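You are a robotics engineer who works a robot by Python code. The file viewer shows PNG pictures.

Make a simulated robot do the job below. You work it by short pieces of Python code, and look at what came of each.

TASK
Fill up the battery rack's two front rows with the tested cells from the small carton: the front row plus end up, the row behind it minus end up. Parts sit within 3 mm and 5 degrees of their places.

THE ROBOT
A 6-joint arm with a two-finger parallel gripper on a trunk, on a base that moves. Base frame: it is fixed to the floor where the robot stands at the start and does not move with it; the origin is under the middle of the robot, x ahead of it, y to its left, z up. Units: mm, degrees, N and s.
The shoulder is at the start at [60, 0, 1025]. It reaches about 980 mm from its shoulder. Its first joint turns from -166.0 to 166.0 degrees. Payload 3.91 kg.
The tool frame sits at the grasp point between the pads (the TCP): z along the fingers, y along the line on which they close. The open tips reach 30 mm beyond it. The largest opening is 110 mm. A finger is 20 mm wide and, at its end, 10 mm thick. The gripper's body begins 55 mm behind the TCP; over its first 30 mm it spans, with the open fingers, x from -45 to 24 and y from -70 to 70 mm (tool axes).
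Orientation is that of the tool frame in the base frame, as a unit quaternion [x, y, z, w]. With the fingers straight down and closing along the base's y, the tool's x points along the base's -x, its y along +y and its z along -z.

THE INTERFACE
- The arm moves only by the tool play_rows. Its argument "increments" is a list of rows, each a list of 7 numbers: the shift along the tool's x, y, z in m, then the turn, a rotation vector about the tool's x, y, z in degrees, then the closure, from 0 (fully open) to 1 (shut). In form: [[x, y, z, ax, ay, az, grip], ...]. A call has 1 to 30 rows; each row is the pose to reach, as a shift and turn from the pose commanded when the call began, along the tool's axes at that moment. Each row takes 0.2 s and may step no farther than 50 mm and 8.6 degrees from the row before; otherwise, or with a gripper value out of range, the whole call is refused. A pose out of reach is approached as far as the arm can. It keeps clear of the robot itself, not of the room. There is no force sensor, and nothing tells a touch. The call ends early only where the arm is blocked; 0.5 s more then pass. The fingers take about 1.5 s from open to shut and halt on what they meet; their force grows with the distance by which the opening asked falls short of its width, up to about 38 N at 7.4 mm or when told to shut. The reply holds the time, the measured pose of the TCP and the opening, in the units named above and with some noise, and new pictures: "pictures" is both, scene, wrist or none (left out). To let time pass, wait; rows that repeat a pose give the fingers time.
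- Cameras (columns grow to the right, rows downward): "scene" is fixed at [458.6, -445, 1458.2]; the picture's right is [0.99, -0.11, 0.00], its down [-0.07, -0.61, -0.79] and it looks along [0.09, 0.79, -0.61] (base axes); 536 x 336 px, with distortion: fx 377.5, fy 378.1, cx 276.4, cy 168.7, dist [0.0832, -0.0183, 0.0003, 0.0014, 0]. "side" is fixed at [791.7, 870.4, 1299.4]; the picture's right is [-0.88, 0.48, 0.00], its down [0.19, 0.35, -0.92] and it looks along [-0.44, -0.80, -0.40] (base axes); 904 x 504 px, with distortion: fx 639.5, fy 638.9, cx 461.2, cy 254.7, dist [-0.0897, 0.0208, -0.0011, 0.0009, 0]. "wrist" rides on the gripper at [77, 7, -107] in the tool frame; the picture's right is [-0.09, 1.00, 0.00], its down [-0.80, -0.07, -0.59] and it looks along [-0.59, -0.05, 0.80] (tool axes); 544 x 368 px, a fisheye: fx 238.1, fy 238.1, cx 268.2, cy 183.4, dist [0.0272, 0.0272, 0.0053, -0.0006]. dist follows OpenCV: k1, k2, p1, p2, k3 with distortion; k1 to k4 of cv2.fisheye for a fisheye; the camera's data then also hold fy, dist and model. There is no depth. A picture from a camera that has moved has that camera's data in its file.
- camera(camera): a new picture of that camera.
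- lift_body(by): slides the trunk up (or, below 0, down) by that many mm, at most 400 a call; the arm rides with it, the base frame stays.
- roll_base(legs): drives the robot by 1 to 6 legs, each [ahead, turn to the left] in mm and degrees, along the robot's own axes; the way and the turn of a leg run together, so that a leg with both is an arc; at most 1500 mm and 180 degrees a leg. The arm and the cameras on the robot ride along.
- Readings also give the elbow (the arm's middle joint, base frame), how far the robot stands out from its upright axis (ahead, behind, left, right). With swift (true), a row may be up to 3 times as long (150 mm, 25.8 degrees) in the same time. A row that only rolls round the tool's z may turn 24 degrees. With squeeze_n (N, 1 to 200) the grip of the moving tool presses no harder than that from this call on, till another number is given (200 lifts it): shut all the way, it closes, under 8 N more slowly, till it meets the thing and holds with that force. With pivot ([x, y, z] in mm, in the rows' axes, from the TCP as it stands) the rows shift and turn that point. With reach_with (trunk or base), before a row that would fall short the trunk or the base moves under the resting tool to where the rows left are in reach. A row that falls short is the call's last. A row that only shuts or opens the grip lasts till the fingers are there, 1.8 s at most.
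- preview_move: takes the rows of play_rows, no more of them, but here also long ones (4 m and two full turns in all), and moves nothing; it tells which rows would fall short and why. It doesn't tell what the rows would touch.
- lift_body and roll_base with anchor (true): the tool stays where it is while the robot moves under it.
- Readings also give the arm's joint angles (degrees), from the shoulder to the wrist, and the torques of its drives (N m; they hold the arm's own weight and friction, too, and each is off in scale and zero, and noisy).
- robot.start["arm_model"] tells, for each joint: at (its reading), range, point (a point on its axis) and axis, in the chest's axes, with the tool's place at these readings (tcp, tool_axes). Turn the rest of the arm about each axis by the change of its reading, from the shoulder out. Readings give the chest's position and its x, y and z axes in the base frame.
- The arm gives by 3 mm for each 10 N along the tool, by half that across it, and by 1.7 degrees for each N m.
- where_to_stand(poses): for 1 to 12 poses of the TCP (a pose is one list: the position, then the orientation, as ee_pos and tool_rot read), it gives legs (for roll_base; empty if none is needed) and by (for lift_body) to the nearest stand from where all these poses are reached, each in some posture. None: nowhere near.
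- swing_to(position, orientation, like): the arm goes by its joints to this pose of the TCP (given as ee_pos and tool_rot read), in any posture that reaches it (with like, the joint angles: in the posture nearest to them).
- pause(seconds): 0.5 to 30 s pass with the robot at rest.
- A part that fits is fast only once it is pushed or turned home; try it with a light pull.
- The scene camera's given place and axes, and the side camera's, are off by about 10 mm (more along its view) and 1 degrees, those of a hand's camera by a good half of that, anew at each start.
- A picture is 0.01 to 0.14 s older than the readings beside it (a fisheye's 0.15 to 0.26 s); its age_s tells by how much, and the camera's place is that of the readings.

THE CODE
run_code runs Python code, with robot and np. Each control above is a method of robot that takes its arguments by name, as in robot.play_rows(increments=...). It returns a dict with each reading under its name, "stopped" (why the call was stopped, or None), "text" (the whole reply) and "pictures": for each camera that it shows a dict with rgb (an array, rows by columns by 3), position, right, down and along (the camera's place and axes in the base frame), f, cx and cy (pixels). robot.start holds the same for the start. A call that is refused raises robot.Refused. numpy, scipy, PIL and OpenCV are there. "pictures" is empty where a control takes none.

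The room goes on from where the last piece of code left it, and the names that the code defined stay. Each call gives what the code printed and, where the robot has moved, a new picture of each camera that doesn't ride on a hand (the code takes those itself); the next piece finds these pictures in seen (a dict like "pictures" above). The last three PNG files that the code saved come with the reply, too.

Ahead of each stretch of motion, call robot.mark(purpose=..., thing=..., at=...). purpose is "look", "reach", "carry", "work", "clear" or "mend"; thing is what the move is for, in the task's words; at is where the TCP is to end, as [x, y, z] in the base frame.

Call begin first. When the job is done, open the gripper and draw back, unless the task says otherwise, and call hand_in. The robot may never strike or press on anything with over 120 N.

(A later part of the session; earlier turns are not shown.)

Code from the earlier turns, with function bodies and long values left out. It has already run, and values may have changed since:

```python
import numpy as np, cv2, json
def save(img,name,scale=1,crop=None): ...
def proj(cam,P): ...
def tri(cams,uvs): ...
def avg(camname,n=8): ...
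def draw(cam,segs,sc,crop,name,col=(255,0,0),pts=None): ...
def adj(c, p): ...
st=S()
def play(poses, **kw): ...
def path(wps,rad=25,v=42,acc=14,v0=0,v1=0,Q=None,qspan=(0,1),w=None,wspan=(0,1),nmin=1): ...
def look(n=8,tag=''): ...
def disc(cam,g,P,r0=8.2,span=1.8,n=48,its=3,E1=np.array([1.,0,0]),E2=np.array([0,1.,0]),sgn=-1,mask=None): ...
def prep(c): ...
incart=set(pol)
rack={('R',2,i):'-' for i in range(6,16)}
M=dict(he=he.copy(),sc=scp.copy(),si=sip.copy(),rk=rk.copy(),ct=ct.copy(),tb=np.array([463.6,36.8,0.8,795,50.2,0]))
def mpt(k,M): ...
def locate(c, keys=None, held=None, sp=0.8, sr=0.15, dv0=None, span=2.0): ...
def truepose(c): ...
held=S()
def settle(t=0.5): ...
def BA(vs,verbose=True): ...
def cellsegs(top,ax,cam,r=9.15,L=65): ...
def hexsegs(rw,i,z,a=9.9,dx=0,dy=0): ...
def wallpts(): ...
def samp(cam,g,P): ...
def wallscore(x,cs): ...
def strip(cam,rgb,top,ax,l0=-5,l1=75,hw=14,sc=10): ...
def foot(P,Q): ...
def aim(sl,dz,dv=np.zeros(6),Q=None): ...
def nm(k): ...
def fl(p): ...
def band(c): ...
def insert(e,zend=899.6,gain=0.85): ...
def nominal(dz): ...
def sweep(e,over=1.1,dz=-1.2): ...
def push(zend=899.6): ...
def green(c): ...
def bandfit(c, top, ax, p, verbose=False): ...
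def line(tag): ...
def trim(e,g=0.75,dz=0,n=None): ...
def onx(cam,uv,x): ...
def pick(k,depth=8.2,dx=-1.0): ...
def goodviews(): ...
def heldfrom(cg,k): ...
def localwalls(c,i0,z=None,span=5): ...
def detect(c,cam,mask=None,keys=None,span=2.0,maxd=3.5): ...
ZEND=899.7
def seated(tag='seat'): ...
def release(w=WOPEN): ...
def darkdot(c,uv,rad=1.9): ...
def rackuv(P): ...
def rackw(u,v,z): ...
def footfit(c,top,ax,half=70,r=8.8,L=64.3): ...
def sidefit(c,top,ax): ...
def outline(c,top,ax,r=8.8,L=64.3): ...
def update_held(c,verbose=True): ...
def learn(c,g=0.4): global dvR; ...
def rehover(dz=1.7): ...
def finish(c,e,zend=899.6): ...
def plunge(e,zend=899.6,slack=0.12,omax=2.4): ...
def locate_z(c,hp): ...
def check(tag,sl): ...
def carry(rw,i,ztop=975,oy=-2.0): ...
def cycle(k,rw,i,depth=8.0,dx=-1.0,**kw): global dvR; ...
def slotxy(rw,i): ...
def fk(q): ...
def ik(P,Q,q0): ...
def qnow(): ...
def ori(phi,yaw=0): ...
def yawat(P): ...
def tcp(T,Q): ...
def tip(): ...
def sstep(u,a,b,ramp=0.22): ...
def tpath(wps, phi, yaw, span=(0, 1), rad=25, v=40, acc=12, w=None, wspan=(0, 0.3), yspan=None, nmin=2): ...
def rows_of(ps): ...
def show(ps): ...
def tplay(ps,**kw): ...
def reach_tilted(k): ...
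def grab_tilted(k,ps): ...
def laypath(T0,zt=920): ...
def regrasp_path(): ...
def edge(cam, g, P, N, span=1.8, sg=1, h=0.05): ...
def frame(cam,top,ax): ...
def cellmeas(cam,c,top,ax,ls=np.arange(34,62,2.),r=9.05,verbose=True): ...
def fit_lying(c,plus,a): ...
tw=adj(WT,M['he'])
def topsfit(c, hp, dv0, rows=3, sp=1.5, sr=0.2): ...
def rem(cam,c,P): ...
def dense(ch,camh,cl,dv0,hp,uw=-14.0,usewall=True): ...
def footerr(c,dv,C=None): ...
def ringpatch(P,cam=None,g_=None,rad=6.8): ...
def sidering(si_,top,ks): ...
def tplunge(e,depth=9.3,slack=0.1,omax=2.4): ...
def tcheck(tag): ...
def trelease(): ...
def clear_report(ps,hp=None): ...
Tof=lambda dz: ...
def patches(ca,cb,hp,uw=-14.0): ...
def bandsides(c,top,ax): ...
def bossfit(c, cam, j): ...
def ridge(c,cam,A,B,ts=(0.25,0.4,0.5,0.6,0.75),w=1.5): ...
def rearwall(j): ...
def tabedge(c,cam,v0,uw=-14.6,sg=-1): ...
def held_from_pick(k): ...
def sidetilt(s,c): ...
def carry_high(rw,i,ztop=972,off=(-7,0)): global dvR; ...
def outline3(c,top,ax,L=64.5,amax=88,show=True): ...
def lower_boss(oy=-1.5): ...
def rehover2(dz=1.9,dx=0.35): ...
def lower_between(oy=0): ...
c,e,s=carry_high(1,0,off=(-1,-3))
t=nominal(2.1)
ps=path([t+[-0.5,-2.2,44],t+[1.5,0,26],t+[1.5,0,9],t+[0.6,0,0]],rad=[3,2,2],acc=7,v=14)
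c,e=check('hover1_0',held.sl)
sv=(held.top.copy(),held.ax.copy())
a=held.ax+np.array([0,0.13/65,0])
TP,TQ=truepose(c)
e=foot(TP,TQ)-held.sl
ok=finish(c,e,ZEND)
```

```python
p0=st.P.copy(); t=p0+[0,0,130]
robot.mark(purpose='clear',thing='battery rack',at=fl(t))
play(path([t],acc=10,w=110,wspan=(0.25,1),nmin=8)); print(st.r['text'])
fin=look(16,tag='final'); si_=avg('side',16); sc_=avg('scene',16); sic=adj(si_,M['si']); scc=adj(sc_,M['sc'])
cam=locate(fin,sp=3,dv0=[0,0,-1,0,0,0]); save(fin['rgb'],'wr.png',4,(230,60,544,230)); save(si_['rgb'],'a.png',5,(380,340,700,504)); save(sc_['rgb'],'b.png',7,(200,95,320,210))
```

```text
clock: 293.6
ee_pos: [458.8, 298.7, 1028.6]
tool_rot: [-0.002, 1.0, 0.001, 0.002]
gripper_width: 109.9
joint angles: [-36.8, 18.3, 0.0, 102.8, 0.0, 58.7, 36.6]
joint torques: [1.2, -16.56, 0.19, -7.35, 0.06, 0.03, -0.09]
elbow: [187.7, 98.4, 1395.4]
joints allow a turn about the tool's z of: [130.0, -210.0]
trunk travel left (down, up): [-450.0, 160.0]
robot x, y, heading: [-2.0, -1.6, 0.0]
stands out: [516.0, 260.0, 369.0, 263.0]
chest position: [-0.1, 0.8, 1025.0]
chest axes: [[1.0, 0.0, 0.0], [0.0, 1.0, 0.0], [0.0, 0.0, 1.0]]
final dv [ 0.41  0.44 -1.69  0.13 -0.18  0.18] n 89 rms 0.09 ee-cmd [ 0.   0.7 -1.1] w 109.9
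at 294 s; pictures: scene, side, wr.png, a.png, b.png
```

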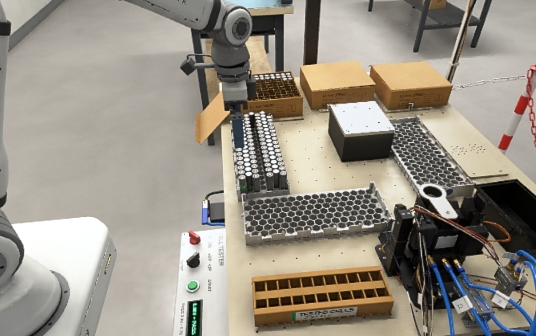

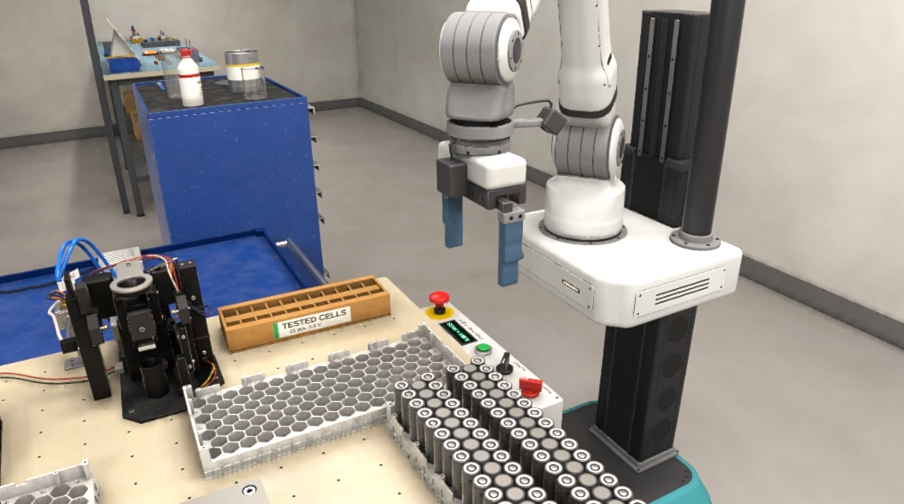

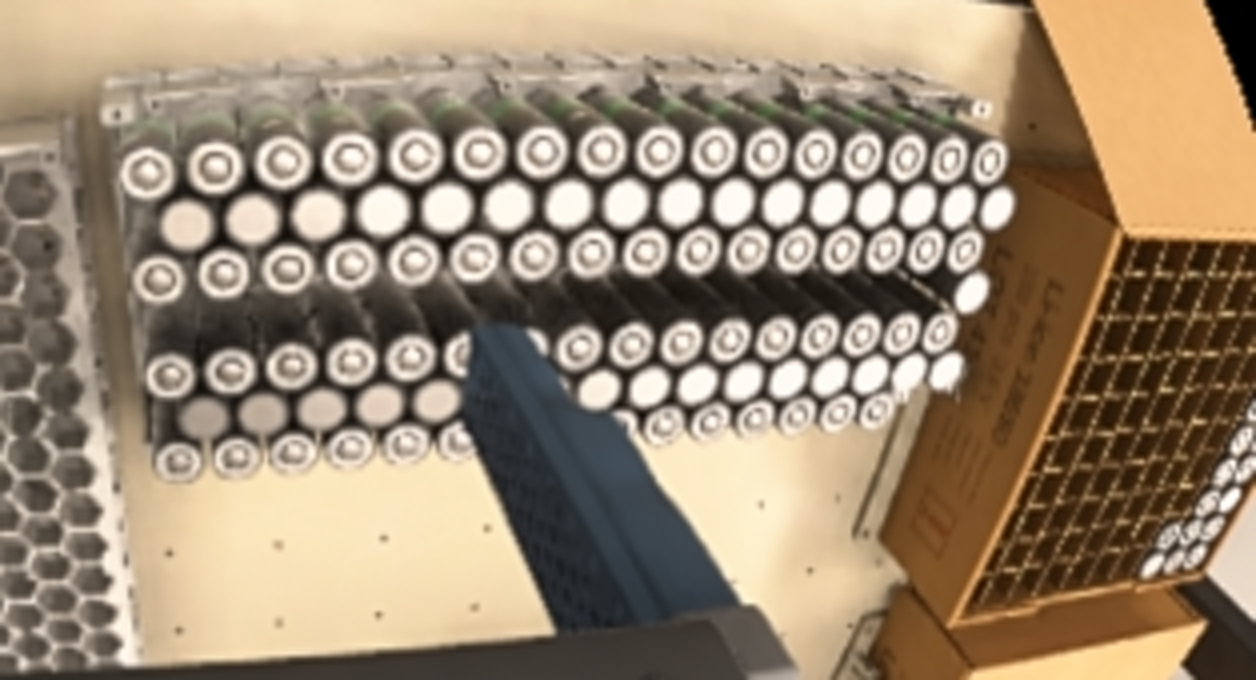

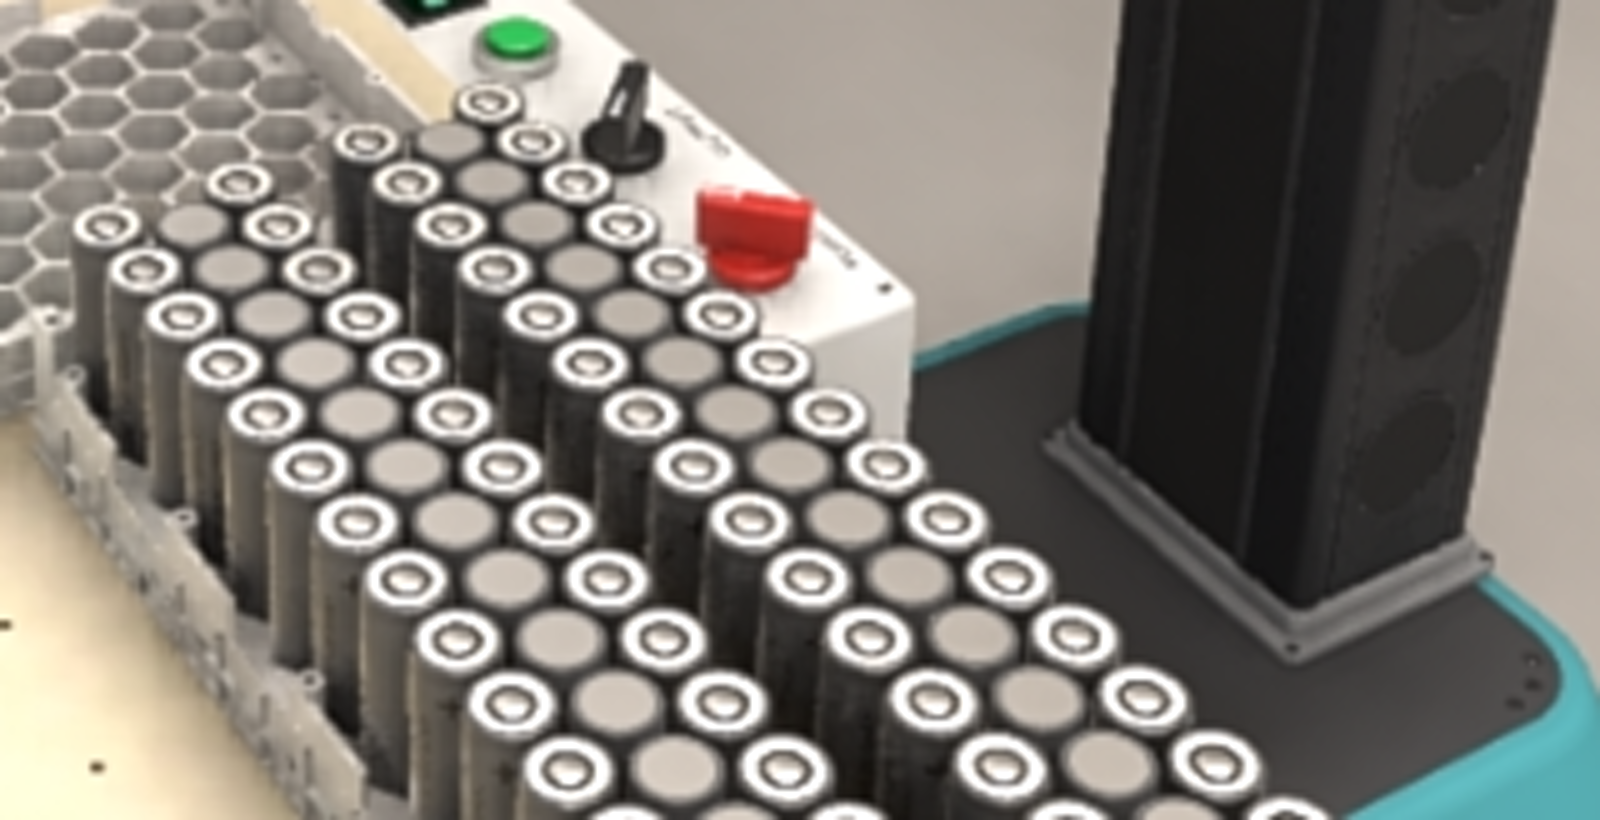

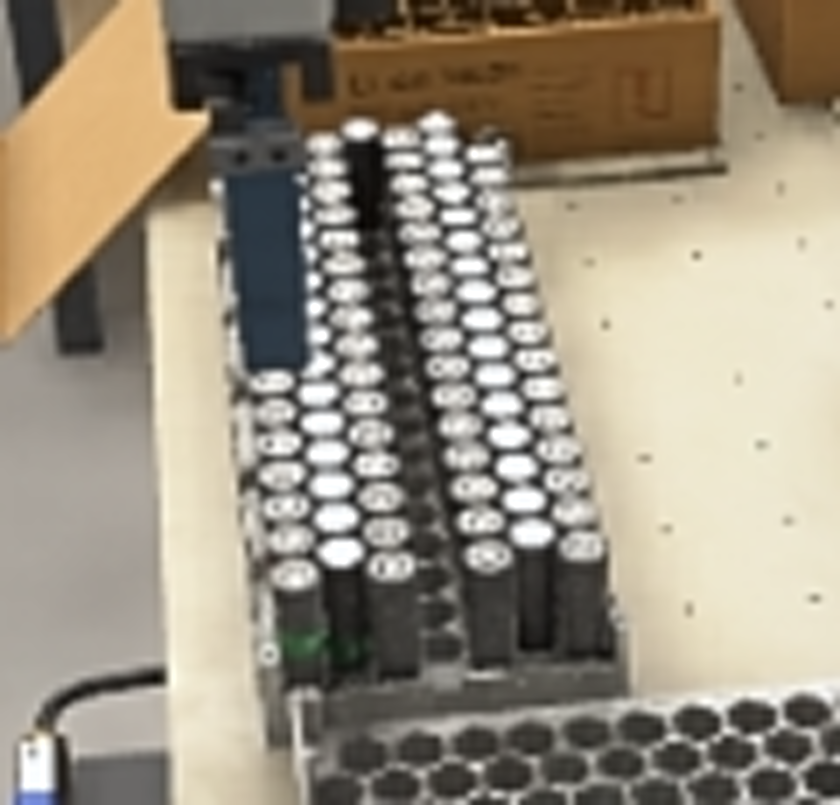

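```python
worst=0
for rw in (1,2):
    out=[]
    for i in range(16):
        k=('R',rw,i); P=mpt(k,M); a=disc(cam,prep(fin),P,r0=7.8,span=2.0); b=disc(sic,prep(si_),P,r0=7.8,span=2.0)
        if a is not None and b is not None:
            X,res=tri([cam,sic],[proj(cam,a[0])[0],proj(sic,b[0])[0]]); d=X-P; out.append((i,rack[k],d.round(1).tolist()))
        else: d=a[0]-P; out.append((i,rack[k],d[:2].round(1).tolist(),'wrist only'))
        worst=max(worst,np.linalg.norm(d))
    print(rw,out)
print('worst',round(worst,2),'left in carton',incart)
```

```text
1 [(0, '+', [-0.3, 0.1, 0.1]), (1, '+', [-0.1, 0.0, -0.0]), (2, '+', [-0.4, 0.2, 0.3]), (3, '+', [0.0, 0.1, 0.1]), (4, '+', [-0.1, 0.1, 0.1]), (5, '+', [-0.1, 0.1, 0.1]), (6, '+', [-0.1, 0.1, -0.1]), (7, '+', [-0.2, 0.1, 0.1]), (8, '+', [-0.2, 0.1, 0.2]), (9, '+', [-0.2, 0.1, 0.1]), (10, '+', [-0.2, 0.1, 0.1]), (11, '+', [-0.3, -0.0, 0.1]), (12, '+', [-0.2, -0.0, 0.2]), (13, '+', [-0.3, -0.0, 0.2]), (14, '+', [-0.1, -0.1], 'wrist only'), (15, '+', [-0.1, 0.1], 'wrist only')]
2 [(0, '-', [-0.3, 0.4, 0.2]), (1, '-', [-0.2, 0.0, 0.2]), (2, '-', [-0.3, 0.0, 0.2]), (3, '-', [-0.2, 0.0, 0.1]), (4, '-', [-0.4, 0.2, 0.2]), (5, '-', [-0.2, -0.0, 0.2]), (6, '-', [-0.1, 0.2, 0.2]), (7, '-', [-0.1, 0.1, 0.1]), (8, '-', [-0.2, -0.0, 0.2]), (9, '-', [-0.3, 0.1, 0.1]), (10, '-', [-0.3, 0.3, 0.0]), (11, '-', [-0.3, 0.2, 0.0]), (12, '-', [-0.3, 0.1, 0.0]), (13, '-', [-0.1, -0.0], 'wrist only'), (14, '-', [-0.1, -0.1], 'wrist only'), (15, '-', [-0.0, 0.1], 'wrist only')]
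worst 0.51 left in carton set()
at 294 s; pictures: none, as the robot has not moved
```

Request:
hand_in()

```text
Handed in.
```

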